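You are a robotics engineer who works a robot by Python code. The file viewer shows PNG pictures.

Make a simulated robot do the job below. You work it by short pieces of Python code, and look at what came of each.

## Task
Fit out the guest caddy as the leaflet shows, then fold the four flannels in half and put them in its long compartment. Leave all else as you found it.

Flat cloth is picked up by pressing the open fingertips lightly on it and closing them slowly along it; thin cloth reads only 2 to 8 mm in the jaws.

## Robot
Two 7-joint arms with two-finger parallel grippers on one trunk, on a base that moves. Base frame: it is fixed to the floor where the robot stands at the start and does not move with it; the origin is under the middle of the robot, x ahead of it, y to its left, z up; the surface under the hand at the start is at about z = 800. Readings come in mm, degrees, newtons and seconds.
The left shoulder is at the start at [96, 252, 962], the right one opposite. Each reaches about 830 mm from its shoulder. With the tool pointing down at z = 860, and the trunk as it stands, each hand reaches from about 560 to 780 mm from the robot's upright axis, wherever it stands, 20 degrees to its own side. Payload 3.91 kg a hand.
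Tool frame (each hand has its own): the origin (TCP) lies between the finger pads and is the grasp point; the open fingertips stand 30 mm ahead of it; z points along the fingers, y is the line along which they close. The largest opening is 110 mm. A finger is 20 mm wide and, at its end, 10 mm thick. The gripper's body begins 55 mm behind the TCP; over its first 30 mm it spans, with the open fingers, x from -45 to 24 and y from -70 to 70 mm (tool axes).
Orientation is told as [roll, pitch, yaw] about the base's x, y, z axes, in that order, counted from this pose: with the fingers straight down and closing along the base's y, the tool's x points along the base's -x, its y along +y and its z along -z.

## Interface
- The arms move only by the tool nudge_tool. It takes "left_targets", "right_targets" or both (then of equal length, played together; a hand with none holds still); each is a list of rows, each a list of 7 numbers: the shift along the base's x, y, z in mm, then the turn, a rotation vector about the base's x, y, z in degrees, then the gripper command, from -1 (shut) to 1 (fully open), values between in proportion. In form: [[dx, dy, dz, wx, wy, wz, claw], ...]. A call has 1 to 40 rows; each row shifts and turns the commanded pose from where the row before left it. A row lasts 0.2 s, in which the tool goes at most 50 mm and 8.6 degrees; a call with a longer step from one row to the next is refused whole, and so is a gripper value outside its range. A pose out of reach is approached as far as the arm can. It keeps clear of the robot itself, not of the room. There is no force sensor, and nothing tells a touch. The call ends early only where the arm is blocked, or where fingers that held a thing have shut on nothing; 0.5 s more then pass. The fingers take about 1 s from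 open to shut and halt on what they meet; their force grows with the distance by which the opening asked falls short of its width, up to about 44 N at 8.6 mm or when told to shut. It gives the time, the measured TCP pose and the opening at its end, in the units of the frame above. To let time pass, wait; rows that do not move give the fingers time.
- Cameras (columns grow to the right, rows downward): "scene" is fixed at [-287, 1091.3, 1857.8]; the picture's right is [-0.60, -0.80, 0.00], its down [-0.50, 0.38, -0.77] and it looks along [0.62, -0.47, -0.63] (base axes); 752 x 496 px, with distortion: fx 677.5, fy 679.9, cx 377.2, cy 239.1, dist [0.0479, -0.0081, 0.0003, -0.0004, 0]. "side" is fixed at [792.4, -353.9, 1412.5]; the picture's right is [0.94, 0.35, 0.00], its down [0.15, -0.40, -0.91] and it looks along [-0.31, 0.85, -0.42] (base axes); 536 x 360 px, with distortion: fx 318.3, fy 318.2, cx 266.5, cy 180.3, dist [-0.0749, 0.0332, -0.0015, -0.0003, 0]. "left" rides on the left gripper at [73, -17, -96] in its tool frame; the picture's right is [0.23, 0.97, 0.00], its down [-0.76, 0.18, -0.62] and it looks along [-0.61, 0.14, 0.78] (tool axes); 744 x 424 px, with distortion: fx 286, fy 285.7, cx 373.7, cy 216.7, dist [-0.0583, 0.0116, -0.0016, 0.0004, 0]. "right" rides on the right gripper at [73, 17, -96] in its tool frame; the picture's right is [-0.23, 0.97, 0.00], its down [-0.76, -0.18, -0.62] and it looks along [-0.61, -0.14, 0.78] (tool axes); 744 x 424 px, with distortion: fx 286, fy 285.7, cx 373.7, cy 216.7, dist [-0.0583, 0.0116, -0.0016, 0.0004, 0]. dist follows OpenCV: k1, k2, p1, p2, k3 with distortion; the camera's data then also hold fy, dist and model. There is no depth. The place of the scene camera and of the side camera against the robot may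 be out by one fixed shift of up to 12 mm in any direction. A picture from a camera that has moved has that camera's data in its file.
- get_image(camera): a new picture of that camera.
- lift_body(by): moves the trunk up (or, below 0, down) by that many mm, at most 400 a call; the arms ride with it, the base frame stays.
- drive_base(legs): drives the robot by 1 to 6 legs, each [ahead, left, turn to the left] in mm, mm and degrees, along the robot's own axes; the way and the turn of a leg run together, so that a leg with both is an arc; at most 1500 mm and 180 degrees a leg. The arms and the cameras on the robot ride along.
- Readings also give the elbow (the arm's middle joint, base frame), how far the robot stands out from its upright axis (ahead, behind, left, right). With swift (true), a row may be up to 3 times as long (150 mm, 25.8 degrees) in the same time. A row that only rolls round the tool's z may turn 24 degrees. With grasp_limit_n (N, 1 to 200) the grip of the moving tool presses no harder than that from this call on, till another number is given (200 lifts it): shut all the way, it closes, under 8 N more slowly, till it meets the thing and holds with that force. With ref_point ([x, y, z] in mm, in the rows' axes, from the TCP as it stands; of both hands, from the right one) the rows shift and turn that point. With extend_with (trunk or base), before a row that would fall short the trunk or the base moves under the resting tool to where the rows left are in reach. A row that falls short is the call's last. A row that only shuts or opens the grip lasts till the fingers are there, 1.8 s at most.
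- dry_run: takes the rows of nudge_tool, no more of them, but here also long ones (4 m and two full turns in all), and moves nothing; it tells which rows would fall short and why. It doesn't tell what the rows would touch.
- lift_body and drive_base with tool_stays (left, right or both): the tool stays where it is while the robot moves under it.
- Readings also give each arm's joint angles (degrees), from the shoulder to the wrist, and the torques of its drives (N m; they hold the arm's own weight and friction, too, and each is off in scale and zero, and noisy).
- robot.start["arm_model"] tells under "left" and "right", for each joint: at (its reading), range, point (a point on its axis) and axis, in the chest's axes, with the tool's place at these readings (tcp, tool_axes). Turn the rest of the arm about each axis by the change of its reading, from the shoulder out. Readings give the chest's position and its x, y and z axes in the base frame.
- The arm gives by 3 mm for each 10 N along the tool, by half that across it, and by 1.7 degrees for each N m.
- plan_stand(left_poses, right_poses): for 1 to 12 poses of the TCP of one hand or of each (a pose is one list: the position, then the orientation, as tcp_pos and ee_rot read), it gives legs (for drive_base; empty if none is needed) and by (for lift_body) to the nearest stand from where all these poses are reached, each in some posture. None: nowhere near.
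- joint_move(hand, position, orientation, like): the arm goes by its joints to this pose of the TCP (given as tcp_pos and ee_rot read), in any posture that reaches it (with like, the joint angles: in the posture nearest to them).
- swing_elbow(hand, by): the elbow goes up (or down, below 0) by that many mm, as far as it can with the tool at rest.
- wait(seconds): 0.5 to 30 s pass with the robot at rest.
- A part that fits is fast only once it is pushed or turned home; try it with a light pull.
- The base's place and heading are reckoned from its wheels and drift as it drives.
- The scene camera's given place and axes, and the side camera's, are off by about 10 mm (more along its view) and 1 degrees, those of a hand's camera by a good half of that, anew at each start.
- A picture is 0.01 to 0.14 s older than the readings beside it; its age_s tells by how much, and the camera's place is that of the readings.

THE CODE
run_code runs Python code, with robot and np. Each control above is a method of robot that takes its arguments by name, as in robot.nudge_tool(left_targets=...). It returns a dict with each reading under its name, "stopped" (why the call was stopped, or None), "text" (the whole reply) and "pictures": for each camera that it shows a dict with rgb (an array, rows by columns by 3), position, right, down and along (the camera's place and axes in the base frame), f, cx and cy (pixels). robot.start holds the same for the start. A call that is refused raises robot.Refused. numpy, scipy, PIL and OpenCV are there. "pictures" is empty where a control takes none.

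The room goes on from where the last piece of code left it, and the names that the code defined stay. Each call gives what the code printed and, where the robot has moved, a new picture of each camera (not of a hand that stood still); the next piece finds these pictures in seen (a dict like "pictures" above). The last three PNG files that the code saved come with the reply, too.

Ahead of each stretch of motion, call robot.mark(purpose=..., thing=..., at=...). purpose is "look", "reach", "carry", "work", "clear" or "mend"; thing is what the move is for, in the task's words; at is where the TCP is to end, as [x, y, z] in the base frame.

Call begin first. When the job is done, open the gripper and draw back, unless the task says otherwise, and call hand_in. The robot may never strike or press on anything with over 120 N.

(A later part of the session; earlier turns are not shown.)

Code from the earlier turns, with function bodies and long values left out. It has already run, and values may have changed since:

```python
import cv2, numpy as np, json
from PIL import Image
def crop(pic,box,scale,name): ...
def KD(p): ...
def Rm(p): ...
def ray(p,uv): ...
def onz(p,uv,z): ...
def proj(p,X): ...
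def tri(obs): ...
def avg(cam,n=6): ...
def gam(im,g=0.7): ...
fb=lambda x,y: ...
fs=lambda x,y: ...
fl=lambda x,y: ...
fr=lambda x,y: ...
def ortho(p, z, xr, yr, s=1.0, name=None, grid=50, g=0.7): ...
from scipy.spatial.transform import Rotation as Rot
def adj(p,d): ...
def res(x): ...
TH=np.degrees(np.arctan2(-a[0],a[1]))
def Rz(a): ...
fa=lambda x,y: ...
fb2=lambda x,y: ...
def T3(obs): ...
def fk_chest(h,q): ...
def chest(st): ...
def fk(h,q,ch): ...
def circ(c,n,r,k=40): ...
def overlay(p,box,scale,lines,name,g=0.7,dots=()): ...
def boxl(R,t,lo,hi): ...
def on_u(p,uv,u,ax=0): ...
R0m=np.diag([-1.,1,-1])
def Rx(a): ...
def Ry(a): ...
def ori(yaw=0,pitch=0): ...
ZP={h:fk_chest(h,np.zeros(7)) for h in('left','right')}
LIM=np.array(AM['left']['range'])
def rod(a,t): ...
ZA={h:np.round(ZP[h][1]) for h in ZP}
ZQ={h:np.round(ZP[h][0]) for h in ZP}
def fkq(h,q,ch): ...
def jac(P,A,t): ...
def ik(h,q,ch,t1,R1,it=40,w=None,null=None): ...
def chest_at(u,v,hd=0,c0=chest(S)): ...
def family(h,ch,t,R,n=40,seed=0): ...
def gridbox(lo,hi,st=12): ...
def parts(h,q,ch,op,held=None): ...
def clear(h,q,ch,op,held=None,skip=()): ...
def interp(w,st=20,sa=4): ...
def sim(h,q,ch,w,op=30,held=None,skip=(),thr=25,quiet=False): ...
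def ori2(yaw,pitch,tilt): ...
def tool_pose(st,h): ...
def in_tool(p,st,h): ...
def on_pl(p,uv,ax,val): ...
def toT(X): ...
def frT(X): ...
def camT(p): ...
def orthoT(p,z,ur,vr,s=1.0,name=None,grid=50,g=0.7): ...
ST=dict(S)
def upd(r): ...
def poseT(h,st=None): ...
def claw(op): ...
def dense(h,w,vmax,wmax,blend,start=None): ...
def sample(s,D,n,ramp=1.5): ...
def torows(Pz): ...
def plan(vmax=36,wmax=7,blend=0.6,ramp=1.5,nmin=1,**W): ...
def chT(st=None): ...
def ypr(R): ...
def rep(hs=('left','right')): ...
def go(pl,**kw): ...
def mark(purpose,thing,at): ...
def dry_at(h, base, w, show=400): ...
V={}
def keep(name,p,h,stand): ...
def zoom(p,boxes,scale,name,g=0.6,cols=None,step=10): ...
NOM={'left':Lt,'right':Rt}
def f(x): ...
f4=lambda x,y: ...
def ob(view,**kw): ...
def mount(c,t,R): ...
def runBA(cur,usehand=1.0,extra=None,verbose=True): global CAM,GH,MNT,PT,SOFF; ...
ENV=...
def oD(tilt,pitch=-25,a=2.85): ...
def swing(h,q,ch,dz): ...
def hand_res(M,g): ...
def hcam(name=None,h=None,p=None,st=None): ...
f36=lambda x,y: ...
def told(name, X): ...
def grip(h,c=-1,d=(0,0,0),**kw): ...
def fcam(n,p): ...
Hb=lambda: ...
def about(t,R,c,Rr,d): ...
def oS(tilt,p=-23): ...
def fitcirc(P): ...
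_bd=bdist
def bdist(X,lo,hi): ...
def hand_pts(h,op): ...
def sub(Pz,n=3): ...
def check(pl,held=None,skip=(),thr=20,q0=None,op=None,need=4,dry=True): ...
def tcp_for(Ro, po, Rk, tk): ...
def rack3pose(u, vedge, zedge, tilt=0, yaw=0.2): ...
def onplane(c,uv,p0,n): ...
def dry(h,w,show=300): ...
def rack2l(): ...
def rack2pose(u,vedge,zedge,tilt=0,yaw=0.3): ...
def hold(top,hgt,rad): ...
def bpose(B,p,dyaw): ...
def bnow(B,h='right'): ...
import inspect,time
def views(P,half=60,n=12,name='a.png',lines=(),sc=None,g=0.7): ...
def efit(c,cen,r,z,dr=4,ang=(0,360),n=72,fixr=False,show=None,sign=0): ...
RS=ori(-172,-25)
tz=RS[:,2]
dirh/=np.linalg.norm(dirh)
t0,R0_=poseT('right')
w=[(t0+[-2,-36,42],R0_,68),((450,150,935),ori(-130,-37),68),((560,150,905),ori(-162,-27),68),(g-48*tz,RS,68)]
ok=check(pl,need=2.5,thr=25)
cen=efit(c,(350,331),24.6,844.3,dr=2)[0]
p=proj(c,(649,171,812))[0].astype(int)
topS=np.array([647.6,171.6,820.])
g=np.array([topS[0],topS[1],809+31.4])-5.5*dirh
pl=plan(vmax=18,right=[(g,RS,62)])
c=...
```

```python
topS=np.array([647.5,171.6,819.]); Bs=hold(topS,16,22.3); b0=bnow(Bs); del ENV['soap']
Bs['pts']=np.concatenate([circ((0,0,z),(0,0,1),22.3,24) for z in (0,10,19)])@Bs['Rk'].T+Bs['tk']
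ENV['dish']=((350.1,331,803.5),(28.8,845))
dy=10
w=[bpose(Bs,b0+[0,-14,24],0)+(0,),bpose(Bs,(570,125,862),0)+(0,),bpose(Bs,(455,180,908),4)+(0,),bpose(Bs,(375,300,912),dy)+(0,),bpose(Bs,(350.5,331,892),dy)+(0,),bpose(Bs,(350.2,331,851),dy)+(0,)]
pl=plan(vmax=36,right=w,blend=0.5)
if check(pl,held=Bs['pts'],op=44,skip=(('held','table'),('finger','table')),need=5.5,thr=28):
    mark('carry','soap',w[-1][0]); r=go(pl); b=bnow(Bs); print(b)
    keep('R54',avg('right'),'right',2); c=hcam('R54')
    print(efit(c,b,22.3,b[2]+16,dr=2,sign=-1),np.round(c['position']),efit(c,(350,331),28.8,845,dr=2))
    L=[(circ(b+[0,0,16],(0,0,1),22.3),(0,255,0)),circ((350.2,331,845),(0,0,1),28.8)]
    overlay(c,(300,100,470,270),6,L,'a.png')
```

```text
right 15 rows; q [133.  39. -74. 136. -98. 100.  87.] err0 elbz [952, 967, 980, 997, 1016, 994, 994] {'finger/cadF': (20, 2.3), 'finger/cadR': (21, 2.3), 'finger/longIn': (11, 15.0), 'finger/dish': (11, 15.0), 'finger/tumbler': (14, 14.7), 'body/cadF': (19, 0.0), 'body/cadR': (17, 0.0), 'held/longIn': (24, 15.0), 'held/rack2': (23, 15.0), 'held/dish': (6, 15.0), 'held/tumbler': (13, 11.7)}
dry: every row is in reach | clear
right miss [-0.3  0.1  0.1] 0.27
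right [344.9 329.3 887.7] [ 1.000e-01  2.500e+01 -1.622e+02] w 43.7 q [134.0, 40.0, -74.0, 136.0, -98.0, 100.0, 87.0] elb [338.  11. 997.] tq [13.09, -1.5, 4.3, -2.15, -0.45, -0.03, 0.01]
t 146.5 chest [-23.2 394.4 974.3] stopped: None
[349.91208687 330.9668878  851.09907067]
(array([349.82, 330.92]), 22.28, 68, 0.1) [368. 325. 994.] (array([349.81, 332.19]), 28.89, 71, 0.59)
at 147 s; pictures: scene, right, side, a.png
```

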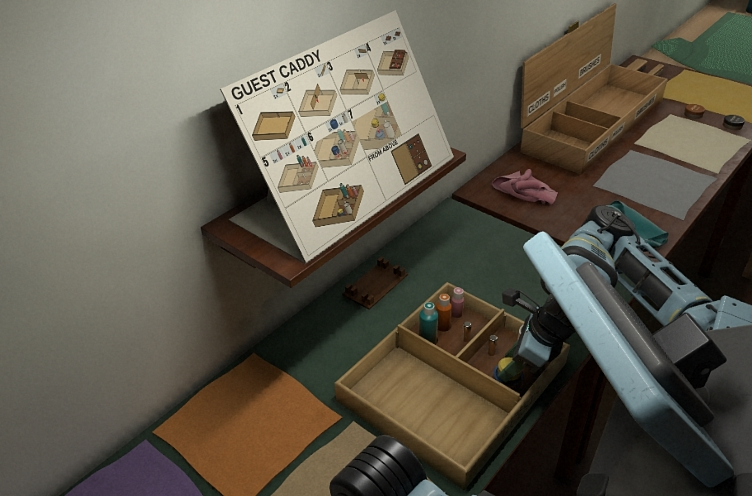

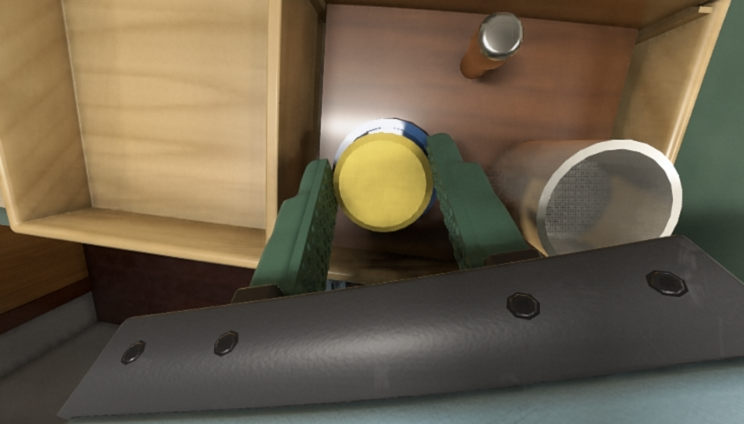

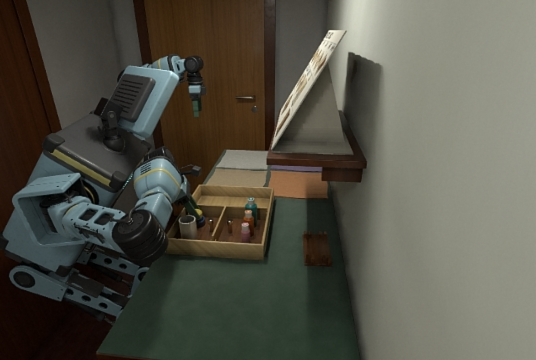

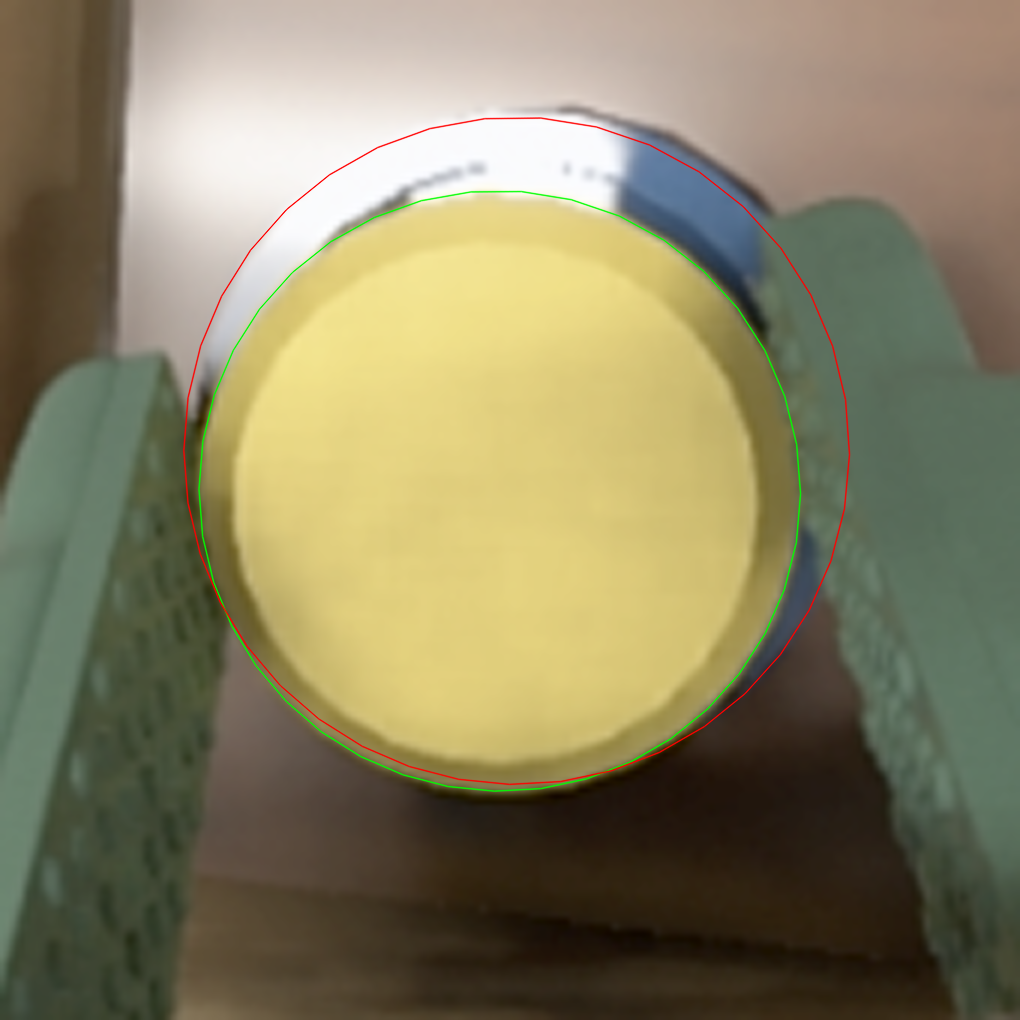

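```python
w=[bpose(Bs,(350.8,330.8,840.2),dy)+(0,)]
pl=plan(vmax=6,right=w)
if check(pl,held=Bs['pts'],op=44,skip=('dish',),need=1):
    r=go(pl); b=bnow(Bs); print(b)
    if abs(b[2]-840.2)<1.5:
        mark('clear','soap',poseT('right')[0]+[0,0,60]); grip('right',claw(54))
    keep('R55',avg('right'),'right',2); c=hcam('R55')
    overlay(c,(300,100,470,270),6,[circ((350.7,330.8,845),(0,0,1),28.8)],'a.png')
    for z in (850,854): print(efit(c,b,22.3,z,dr=2))
```

```text
right 4 rows; q [ 132.   40.  -75.  137. -100.   99.   87.] err0 elbz [997, 991, 990] {'finger/longIn': (11, 0.0), 'finger/rack2': (17, 4.0), 'finger/tumbler': (14, 4.0), 'held/rack2': (12, 4.0)}
dry: every row is in reach | clear
right miss [0.4 0.3 0.4] 0.18
right [346.3 329.2 877.2] [   0.    25.  -162.2] w 43.7 q [132.0, 40.0, -75.0, 136.0, -100.0, 99.0, 87.0] elb [339.  10. 991.] tq [12.63, -1.31, 3.99, -1.77, -0.65, -0.09, 0.0]
t 147.7 chest [-23.2 394.3 974.3] stopped: None
[351.22679842 330.99130051 840.59928271]
right [346.3 329.4 877.1] [  -0.3   24.9 -162.3] w 53.7 q [132.0, 40.0, -75.0, 136.0, -100.0, 99.0, 87.0] elb [339.   9. 990.] tq [13.41, -1.37, 4.0, -1.56, -0.58, 0.02, 0.02]
t 148.3 chest [-23.3 394.4 974.3] stopped: None
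(array([351.67, 331.6 ]), 21.58, 72, 0.33)
(array([351.61, 332.57]), 21.95, 72, 0.07)
at 148 s; pictures: scene, right, side, a.png
```

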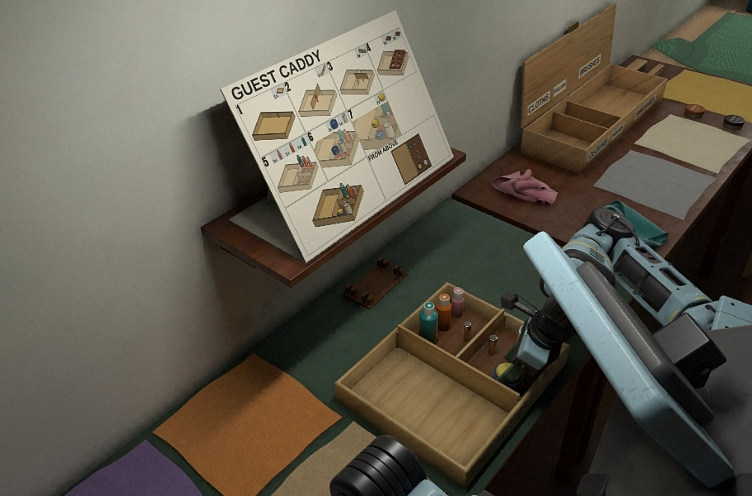

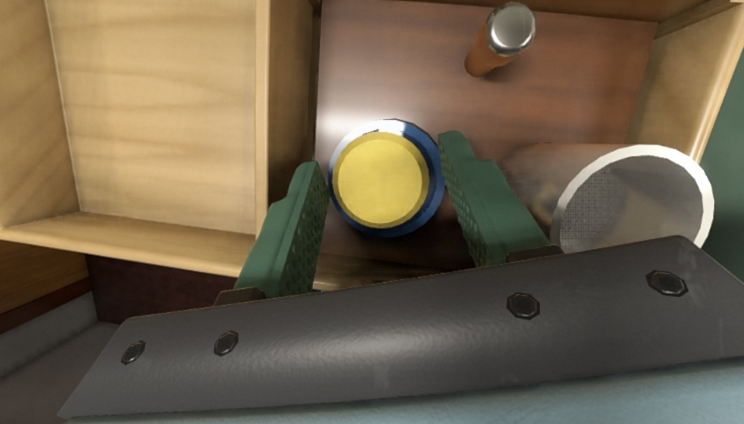

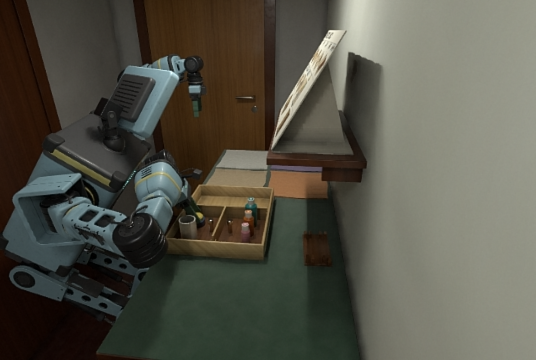

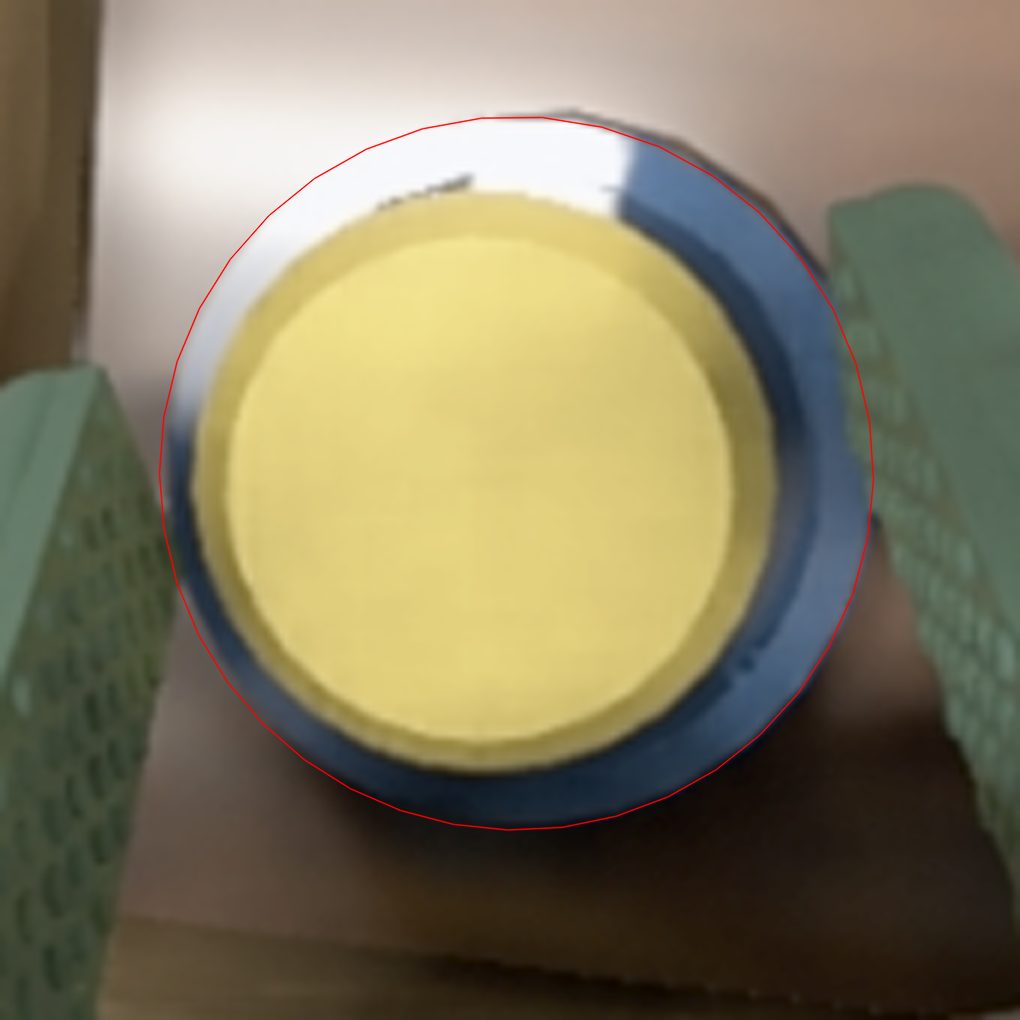

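```python
sc=avg('scene',10); sd=avg('side',10); SC1=sc; SD1=sd
ims=[ortho(cc,805,(250,850),(520,1150),1.25,None,50,g=0.6) for cc in (fcam('sc',sc),hcam('L2'),hcam('L1'),hcam('R37'))]
Image.fromarray(np.concatenate([np.concatenate(ims[:2],1),np.concatenate(ims[2:],1)],0)).save('a.png')
zoom(sc,[(210,0,470,270)],5,'b.png',g=0.8,step=50)
```

```text
at 148 s; pictures: a.png, b.png
```

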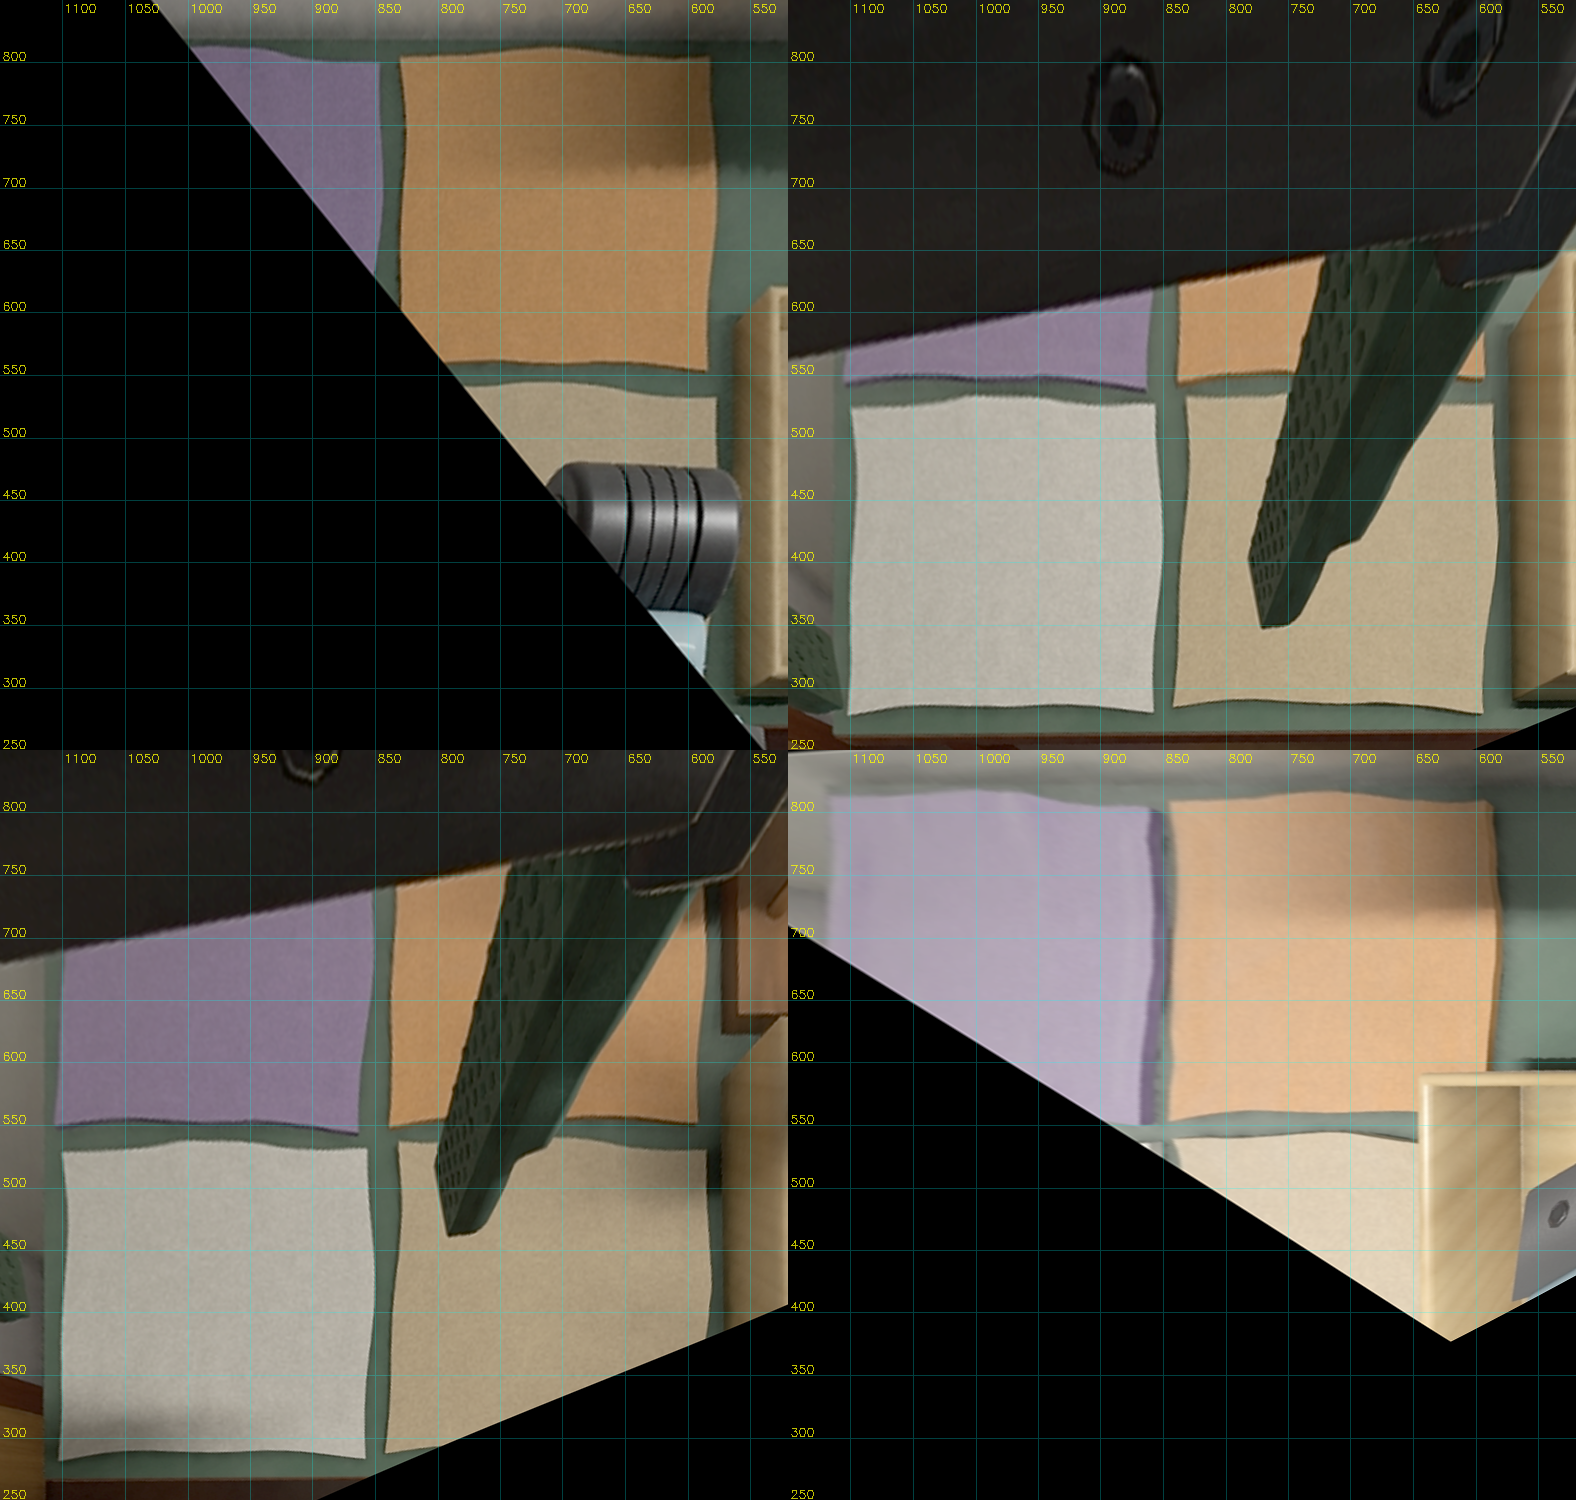

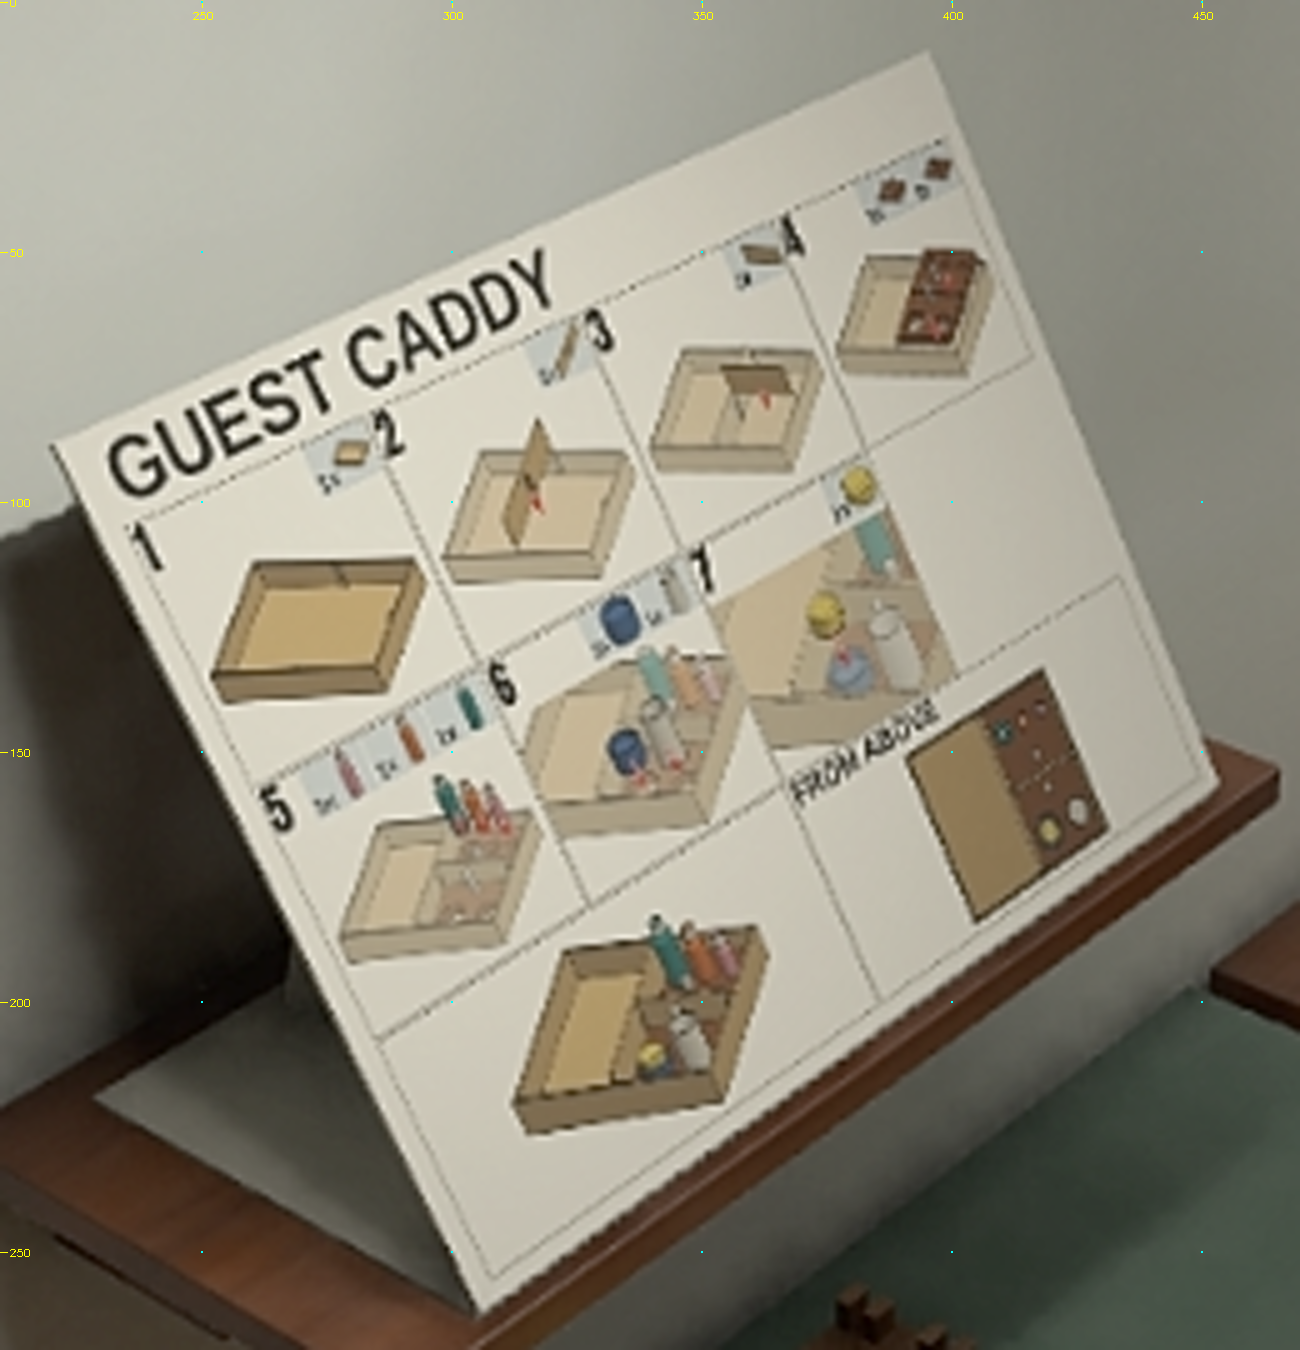

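```python
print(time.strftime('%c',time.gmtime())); rep()
def baseT(st=None):
    x,y,hd=(st or ST)['robot x, y, heading']; p=toT([x,y,0]); return np.array([p[0],p[1],hd-TH])
B0=baseT(); print(B0)
o0,C0=chT(); CHO=Rz(-B0[2])@(o0-[B0[0],B0[1],0]); CHC=Rz(-B0[2])@C0
print(CHO.round(1),CHC.round(3))
def chB(b): return Rz(b[2])@CHO+[b[0],b[1],0],Rz(b[2])@CHC
# chest and head boxes, checked against the fixed cameras
def cbox(lo,hi,ch): return [np.array(l)@ch[1].T+ch[0] for l in boxl(lo,hi)]
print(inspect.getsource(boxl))
ch=chT()
L=cbox((-105,-185,-215),(110,185,150),ch)+[(l,(0,255,0)) for l in cbox((-30,-130,250),(70,130,470),ch)]
overlay(fcam('sd',SD1),(0,20,300,360),3,L,'a.png',g=0.5)
overlay(fcam('sc',SC1),(400,180,752,496),3,L,'b.png',g=0.6)
```

```text
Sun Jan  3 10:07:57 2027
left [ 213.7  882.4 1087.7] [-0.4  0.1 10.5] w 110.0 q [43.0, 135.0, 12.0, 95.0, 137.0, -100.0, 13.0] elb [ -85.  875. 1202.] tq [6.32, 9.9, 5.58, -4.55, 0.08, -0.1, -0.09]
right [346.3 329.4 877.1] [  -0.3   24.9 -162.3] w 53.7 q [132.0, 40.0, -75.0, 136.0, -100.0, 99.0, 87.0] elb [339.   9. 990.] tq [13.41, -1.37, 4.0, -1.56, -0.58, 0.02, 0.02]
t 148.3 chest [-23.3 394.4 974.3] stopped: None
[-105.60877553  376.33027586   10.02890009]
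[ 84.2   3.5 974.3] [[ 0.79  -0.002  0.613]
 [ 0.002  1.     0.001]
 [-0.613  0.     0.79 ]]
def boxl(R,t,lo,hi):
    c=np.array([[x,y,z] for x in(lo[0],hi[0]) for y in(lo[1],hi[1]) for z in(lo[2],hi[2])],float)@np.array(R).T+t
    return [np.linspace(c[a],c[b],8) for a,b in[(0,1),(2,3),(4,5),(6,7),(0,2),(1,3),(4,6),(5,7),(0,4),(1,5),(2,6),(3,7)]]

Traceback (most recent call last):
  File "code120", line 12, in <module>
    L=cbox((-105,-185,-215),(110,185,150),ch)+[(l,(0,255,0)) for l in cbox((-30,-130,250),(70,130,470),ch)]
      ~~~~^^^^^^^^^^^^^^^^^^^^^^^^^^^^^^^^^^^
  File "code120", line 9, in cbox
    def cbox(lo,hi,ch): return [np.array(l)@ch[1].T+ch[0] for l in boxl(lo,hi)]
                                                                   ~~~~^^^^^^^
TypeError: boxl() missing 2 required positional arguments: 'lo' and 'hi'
at 148 s; pictures: none, as the robot has not moved
```

```python
ch=chT()
def cbox(lo,hi,ch): return boxl(ch[1],ch[0],lo,hi)
L=cbox((-105,-185,-215),(110,185,150),ch)+[(l,(0,255,0)) for l in cbox((-30,-130,250),(70,130,470),ch)]
overlay(fcam('sd',SD1),(0,20,300,360),3,L,'a.png',g=0.5)
overlay(fcam('sc',SC1),(400,180,752,496),3,L,'b.png',g=0.6)
for k in ('R45','R50'):
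    pass
im=np.concatenate([gam(V[k]['p']['rgb'],0.4)[:, :372] for k in ('R44','R45','R50')],1)
Image.fromarray(cv2.resize(im,None,fx=1.7,fy=1.7)).save('c.png')
```

```text
at 148 s; pictures: a.png, b.png, c.png
```

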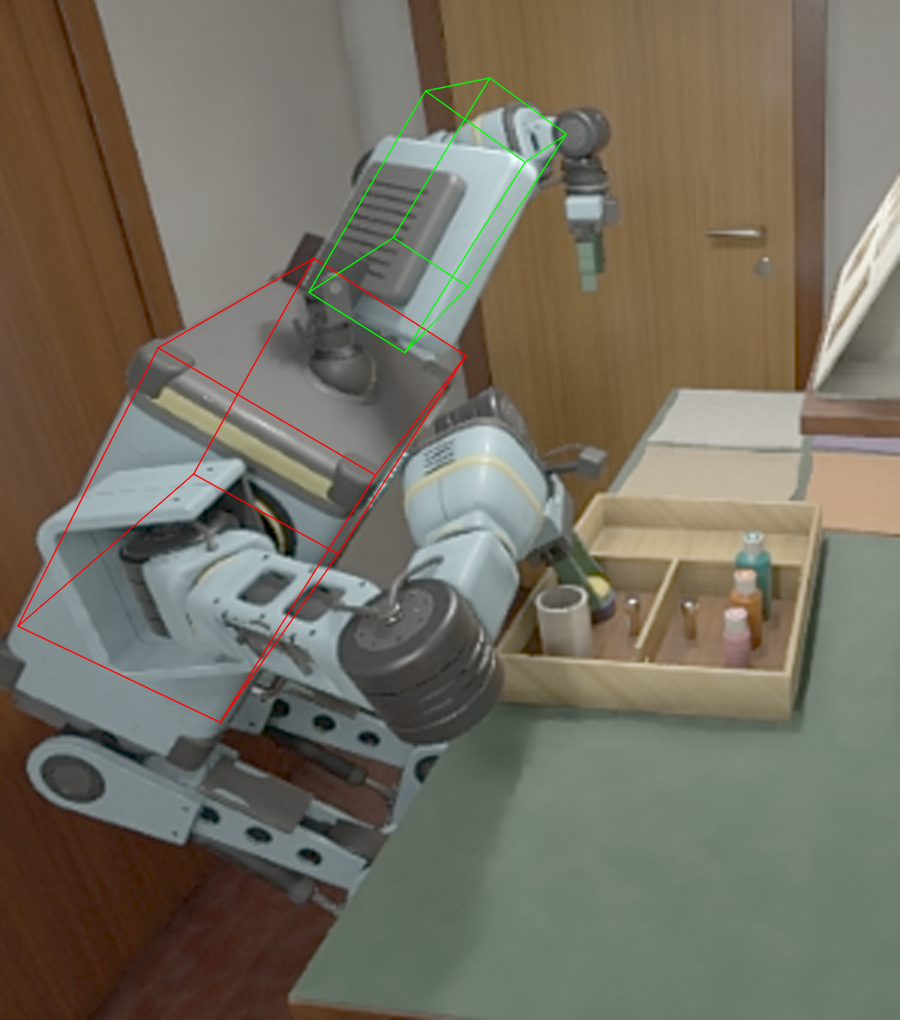

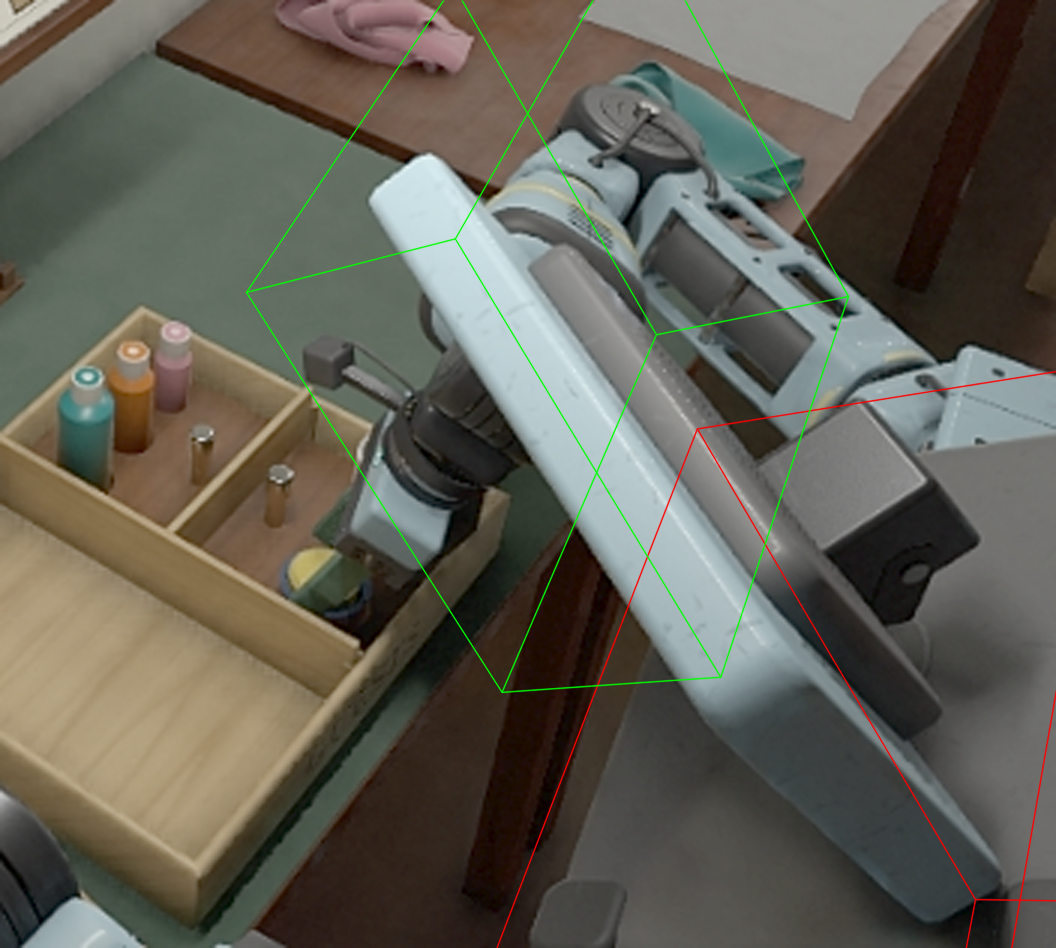

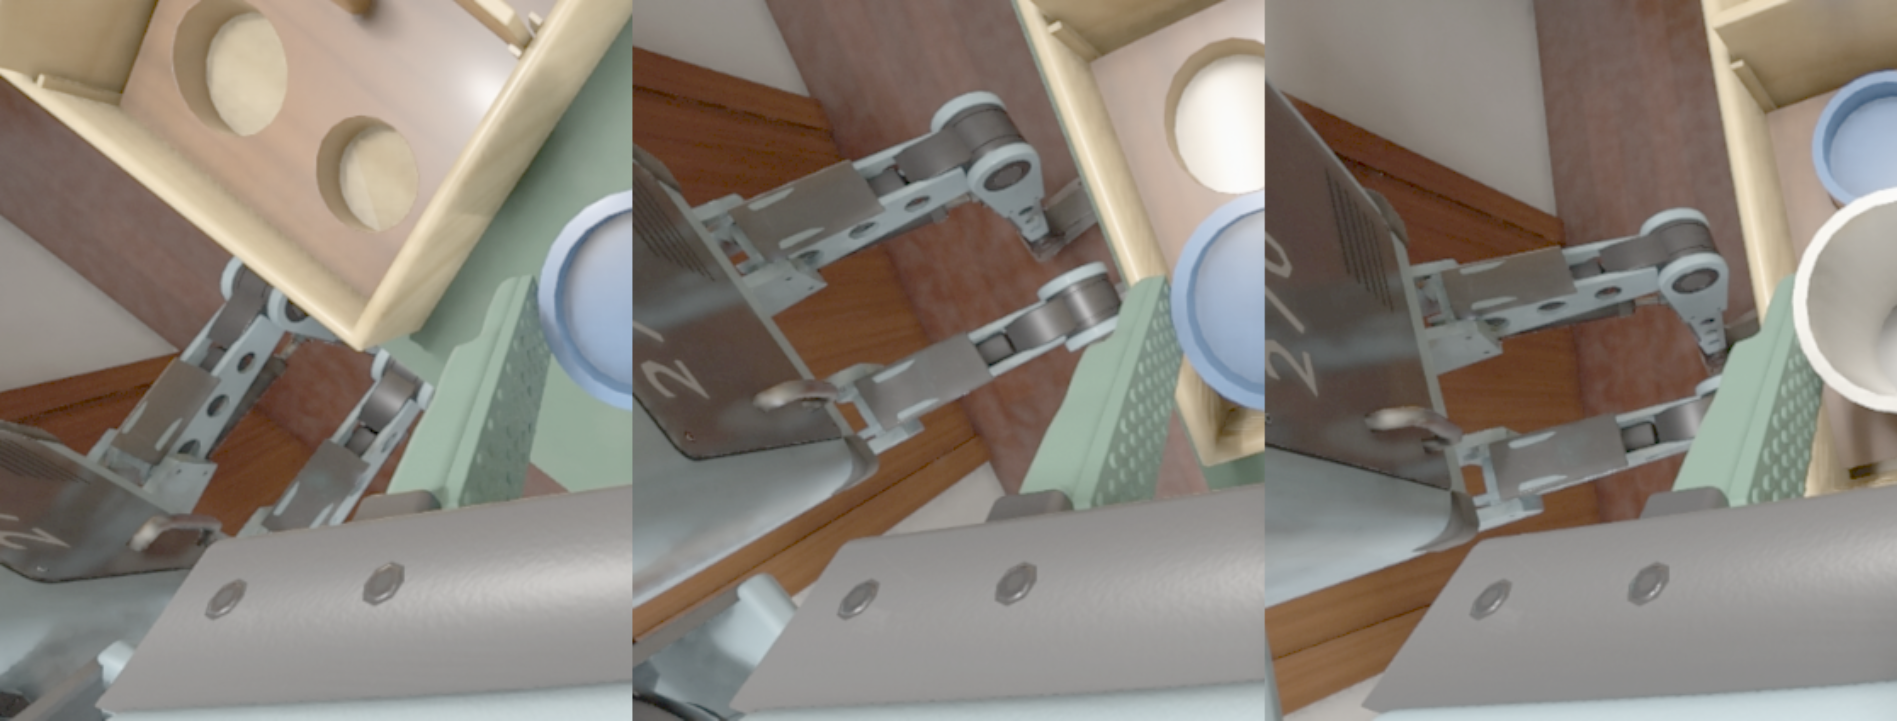

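```python
np.set_printoptions(suppress=True,linewidth=160)
for h in ('left','right'):
    print(h); print(np.c_[np.array(ZQ[h]).round(1),np.array(ZA[h]).round(3)]); print(np.round(ZP[h][2]))
print(R0m); print(oD)
print(NOM['left']['position'],NOM['right']['position'])
```

```text
left
[[  20.  182.    0.    0.   -1.    0.]
 [  20.  252.    0.    1.    0.   -0.]
 [  20.  252. -100.    0.   -0.    1.]
 [  50.  252. -333.   -0.   -1.   -0.]
 [  20.  252. -431.    0.   -0.    1.]
 [  20.  252. -640.   -0.   -1.   -0.]
 [  20.  252. -695.   -0.   -0.    1.]]
[  20.  252. -830.]
right
[[  20. -182.    0.    0.   -1.    0.]
 [  20. -252.    0.   -1.    0.    0.]
 [  20. -252. -100.   -0.    0.   -1.]
 [  50. -252. -333.    0.   -1.   -0.]
 [  20. -252. -431.    0.    0.   -1.]
 [  20. -252. -640.    0.   -1.   -0.]
 [  20. -252. -695.    0.    0.   -1.]]
[  20. -252. -830.]
[[-1.  0.  0.]
 [ 0.  1.  0.]
 [ 0.  0. -1.]]
<function oD at 0x7ff171c18180>
[ 73.18574147 -17.26234788 -96.15424375] [ 72.65059225  16.94733962 -96.51755864]
at 148 s; pictures: none, as the robot has not moved
```

```python
_q4=np.radians(np.linspace(11,150,400)); _a=np.array([30,0,-333.])
def _w0(q4): return _a+np.stack([-30*np.cos(q4)+307*np.sin(q4),0*q4,-30*np.sin(q4)-307*np.cos(q4)],-1)
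_d=np.linalg.norm(_w0(_q4),axis=1)
MY=np.diag([1,-1,1.])
PSI=np.radians(np.arange(-180,180,6.))
def aik(h,ch,t,R,flipw=False):
    o,C=ch; tc=C.T@(t-o); Rc=C.T@R@R0m.T
    if h=='right': tc=MY@tc; Rc=MY@Rc@MY
    S_=np.array([20,252,0.]); W=tc+190*Rc[:,2]; w=W-S_; d=np.linalg.norm(w)
    if d>_d.max() or d<_d.min(): return None
    q4=np.interp(-d,-_d,_q4); w0=_w0(np.array(q4))/d; e0=_a-(_a@w0)*w0; e0/=np.linalg.norm(e0); F0=np.c_[w0,e0,np.cross(w0,e0)]
    w=w/d; p=np.cross(w,[0.3,0.1,1]); p/=np.linalg.norm(p); p2=np.cross(w,p)
    e=np.outer(np.cos(PSI),p)+np.outer(np.sin(PSI),p2); F=np.stack([np.tile(w,(len(PSI),1)),e,np.cross(w,e)],2)
    Rs=F@F0.T
    import warnings
    with warnings.catch_warnings():
        warnings.simplefilter('ignore')
        a=Rot.from_matrix(Rs).as_euler('YXZ',degrees=True); q1,q2,q3=-a[:,0],a[:,1],a[:,2]
        Re=Rs@Ry(-np.degrees(q4)); Rw=np.transpose(Re,(0,2,1))@Rc
        b=Rot.from_matrix(Rw).as_euler('ZYZ',degrees=True)
    wrap=lambda x:(x+180)%360-180
    q5,q6,q7=(b[:,0],-b[:,1],b[:,2]) if flipw else (wrap(b[:,0]+180),b[:,1],wrap(b[:,2]+180))
    q1=(q1+128)%360-128
    Q=np.c_[q1,q2,q3,np.full(len(q1),np.degrees(q4)),q5,q6,q7]
    E=S_+Rs@_a
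    if h=='right': E=E@MY; W=MY@W; S_=MY@S_
    return Q,E@C.T+o,C@W+o,C@S_+o
ch=chT(); t,R=poseT('right'); Q,E,W,S_=aik('right',ch,t,R); i=np.linalg.norm(E-toT(ST['right_elbow']),axis=1).argmin(); print(Q[i].round(),ST['right_joint angles'])
def bodyd(X,ch):
    Y=(X-ch[0])@ch[1]; return np.minimum(_bd(Y,(-105,-185,-260),(110,185,150)),_bd(Y,(-20,-155,205),(55,155,455)))
def tipP(tip,R):   # TCP for which the fingers' lowest edge is at tip[2] and their end's middle over tip[:2]
    tz=R[:,2]; p=np.array(tip,float)-30*tz; p[2]+=10*abs(R[2,0]); return p
ENVK=('table','wall','shelf','brL','leaf1','leaf2','rear','teal','tealcap','tumbler','longIn','cadN','cadL')
FR=np.array([0.2,0.28,0.36,0.46,0.6,0.85]); FRr=np.array([64,66,65,60,46,42])
def armopt(h,ch,t,R,flipw):
    r=aik(h,ch,t,R,flipw)
    if r is None: return -50,None,None
    Q,E,W,S_=r
    jm=np.minimum(Q-LIM[:,0],LIM[:,1]-Q); jm[:,3]=np.minimum(jm[:,3]+3,Q[:,3]-28); jm=jm.min(1)*3
    X=W+(E-W)[:,None]*FR[None,:,None]; XX=np.concatenate([X,E[:,None]],1).reshape(-1,3); rr=np.r_[FRr,62]
    cl=(bodyd(XX,ch).reshape(len(E),-1)-rr).min(1)
    for k in ENVK: cl=np.minimum(cl,(bdist(XX,*ENV[k]).reshape(len(E),-1)-rr).min(1))
    hp=np.array([W,t+R@[73,0,-96],t+R@[0,0,-90]]); hr=np.array([50,32,60])
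    hc=(bodyd(hp,ch)-hr).min()
    for k in ('wall','shelf','brL','leaf1'): hc=min(hc,(bdist(hp,*ENV[k])-hr).min()+8)
    s=np.minimum(np.minimum(jm,cl),hc); i=(np.minimum(s,45)-0.01*E[:,2]).argmax()
    return s[i],Q[i],(np.r_[X[i],E[i][None],hp],np.r_[FRr,62,46,30,42])
def pairopt(ch,PL,PR,fl=True):
    a,qa,A=armopt('left',ch,*PL,fl)
    if A is None: return -50,None
    b,qb,B=armopt('right',ch,*PR,False)
    if B is None: return -50,None
    d=(np.linalg.norm(A[0][:,None]-B[0][None],axis=2)-A[1][:,None]-B[1][None]).min()
    return min(a,b,d),(round(a),round(b),round(d),qa.round(),qb.round())
def poses(uc,v,z,RN,RF,a=80): return (tipP((uc+a,v,z),RF),RF),(tipP((uc-a,v,z),RN),RN)
t1=time.time(); print(pairopt(chB((-130,650,-20)),*poses(410,712,804,ori(180,-20),ori(180,0)))); print(time.time()-t1)
```

```text
[135.  40. -78. 137. -99.  96.  87.] [132.0, 39.9, -74.9, 136.5, -100.0, 98.8, 86.6]
(np.float64(12.897278619459982), (54, 13, 43, array([ 133.,   48.,  -86.,   98.,   94.,  -97., -110.]), array([141., -19., -91.,  88., -98.,  85.,  88.])))
0.0032694339752197266
at 148 s; pictures: none, as the robot has not moved
```

```python
FL={'tan':(410,713),'white':(408,976),'orange':(681,711),'purple':(680,979)}
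def sc_(b,Ps,swap=False):
    ch=chB(b); m=1e9
    for P in Ps:
        s,inf=pairopt(ch,*(P[::-1] if swap else P))
        m=min(m,s)
        if m<-5: break
    return m
def placeP(RN,RF,a=80): return [poses(441,432,815,RN,RF,a),poses(441,600,915,RN,RF,a),poses(441,432,890,RN,RF,a)]
def pickP(k,RN,RF,a=80): u,v=FL[k]; return [poses(u,v,804,RN,RF,a),poses(u-(15 if u>600 else 0),v,925,RN,RF,a)]
t1=time.time()
grid=[(u,v,h) for u in range(-170,121,35) for v in range(350,1201,70) for h in (-45,-30,-15,0,15)]
RES={}
for pn,pf in ((-10,0),(-20,0),(-20,-10),(-28,-18)):
    RN,RF=ori(180,pn),ori(180,pf)
    pls=np.array([sc_(b,placeP(RN,RF)) for b in grid]); RES[pn,pf,'place']=pls
    print(pn,pf,'place',[(grid[i],int(pls[i])) for i in np.argsort(-pls)[:4]])
    for k in FL:
        s=np.array([sc_(b,pickP(k,RN,RF)) for b in grid]); RES[pn,pf,k]=s; m=np.minimum(s,pls)
        print('   ',k,[(grid[i],int(s[i])) for i in np.argsort(-s)[:3]],'both',[(grid[i],int(m[i])) for i in np.argsort(-m)[:2]])
    if time.time()-t1>100: break
print(time.time()-t1)
```

```text
-10 0 place [((-65, 700, -30), 36), ((-65, 770, -45), 32), ((-100, 700, -30), 28), ((-30, 840, -45), 27)]
    tan [((40, 1050, -45), 39), ((75, 1120, -45), 39), ((40, 1120, -45), 39)] both [((-65, 490, 0), -4), ((-65, 840, -45), -4)]
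    white [((-100, 1190, -45), 39), ((-100, 1120, -30), 39), ((-65, 1190, -45), 39)] both [((-30, 700, -30), -50), ((-30, 630, -30), -50)]
    orange [((110, 560, -15), -33), ((110, 630, -15), -33), ((75, 700, 0), -33)] both [((75, 700, -15), -33), ((75, 840, -45), -33)]
    purple [((110, 1190, -30), -32), ((110, 1190, -45), -32), ((75, 1190, -45), -32)] both [((5, 560, 0), -50), ((5, 770, 0), -50)]
-20 0 place [((-100, 700, -30), 39), ((-100, 770, -45), 35), ((-30, 840, -45), 27), ((-65, 770, -45), 27)]
    tan [((-65, 1050, -45), 51), ((-65, 980, -30), 49), ((75, 1120, -45), 47)] both [((-100, 490, 0), -3), ((-30, 420, 15), -5)]
    white [((-100, 1190, -30), 52), ((-135, 1120, -30), 47), ((-135, 1190, -30), 44)] both [((-65, 1120, 15), -50), ((40, 1190, -30), -50)]
    orange [((110, 560, -15), -33), ((110, 630, -15), -33), ((75, 700, -15), -33)] both [((75, 840, -45), -33), ((75, 840, -30), -33)]
    purple [((110, 1190, -30), -32), ((110, 1190, -45), -32), ((75, 1190, -45), -32)] both [((5, 350, 0), -50), ((5, 630, -15), -50)]
-20 -10 place [((-30, 840, -45), 31), ((-100, 770, -45), 27), ((-65, 770, -45), 27), ((5, 840, -45), 27)]
    tan [((5, 1050, -45), 44), ((75, 1120, -45), 44), ((40, 1120, -45), 43)] both [((-100, 560, 0), -3), ((-135, 700, -30), -5)]
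    white [((-100, 1190, -45), 36), ((-65, 1190, -30), 31), ((-135, 1190, -45), 30)] both [((40, 1190, -30), -50), ((40, 1120, 0), -50)]
    orange [((75, 700, -30), -10), ((110, 630, -15), -10), ((75, 840, -30), -10)] both [((75, 910, -45), -10), ((40, 910, -45), -10)]
    purple [((110, 1190, -30), -9), ((110, 1190, -45), -9), ((75, 1190, -45), -9)] both [((-30, 1190, -45), -50), ((5, 560, -45), -50)]
-28 -18 place [((-30, 840, -45), 25), ((-100, 770, -45), 22), ((40, 910, -45), 20), ((-65, 840, -45), 19)]
    tan [((-65, 980, -45), 30), ((-30, 1050, -45), 30), ((5, 1050, -45), 30)] both [((-170, 700, -30), 0), ((-135, 630, -15), -1)]
    white [((-100, 1190, -45), 29), ((-135, 1190, -45), 24), ((-100, 1190, -30), 22)] both [((75, 630, -45), -50), ((75, 560, -15), -50)]
    orange [((75, 910, -45), 9), ((110, 910, -30), 9), ((110, 770, -30), 9)] both [((75, 910, -45), 9), ((40, 910, -45), 3)]
    purple [((75, 1190, -45), 10), ((110, 1190, -45), 10), ((75, 1120, -45), 10)] both [((5, 560, 0), -50), ((5, 840, -30), -50)]
17.98889446258545
at 148 s; pictures: none, as the robot has not moved
```

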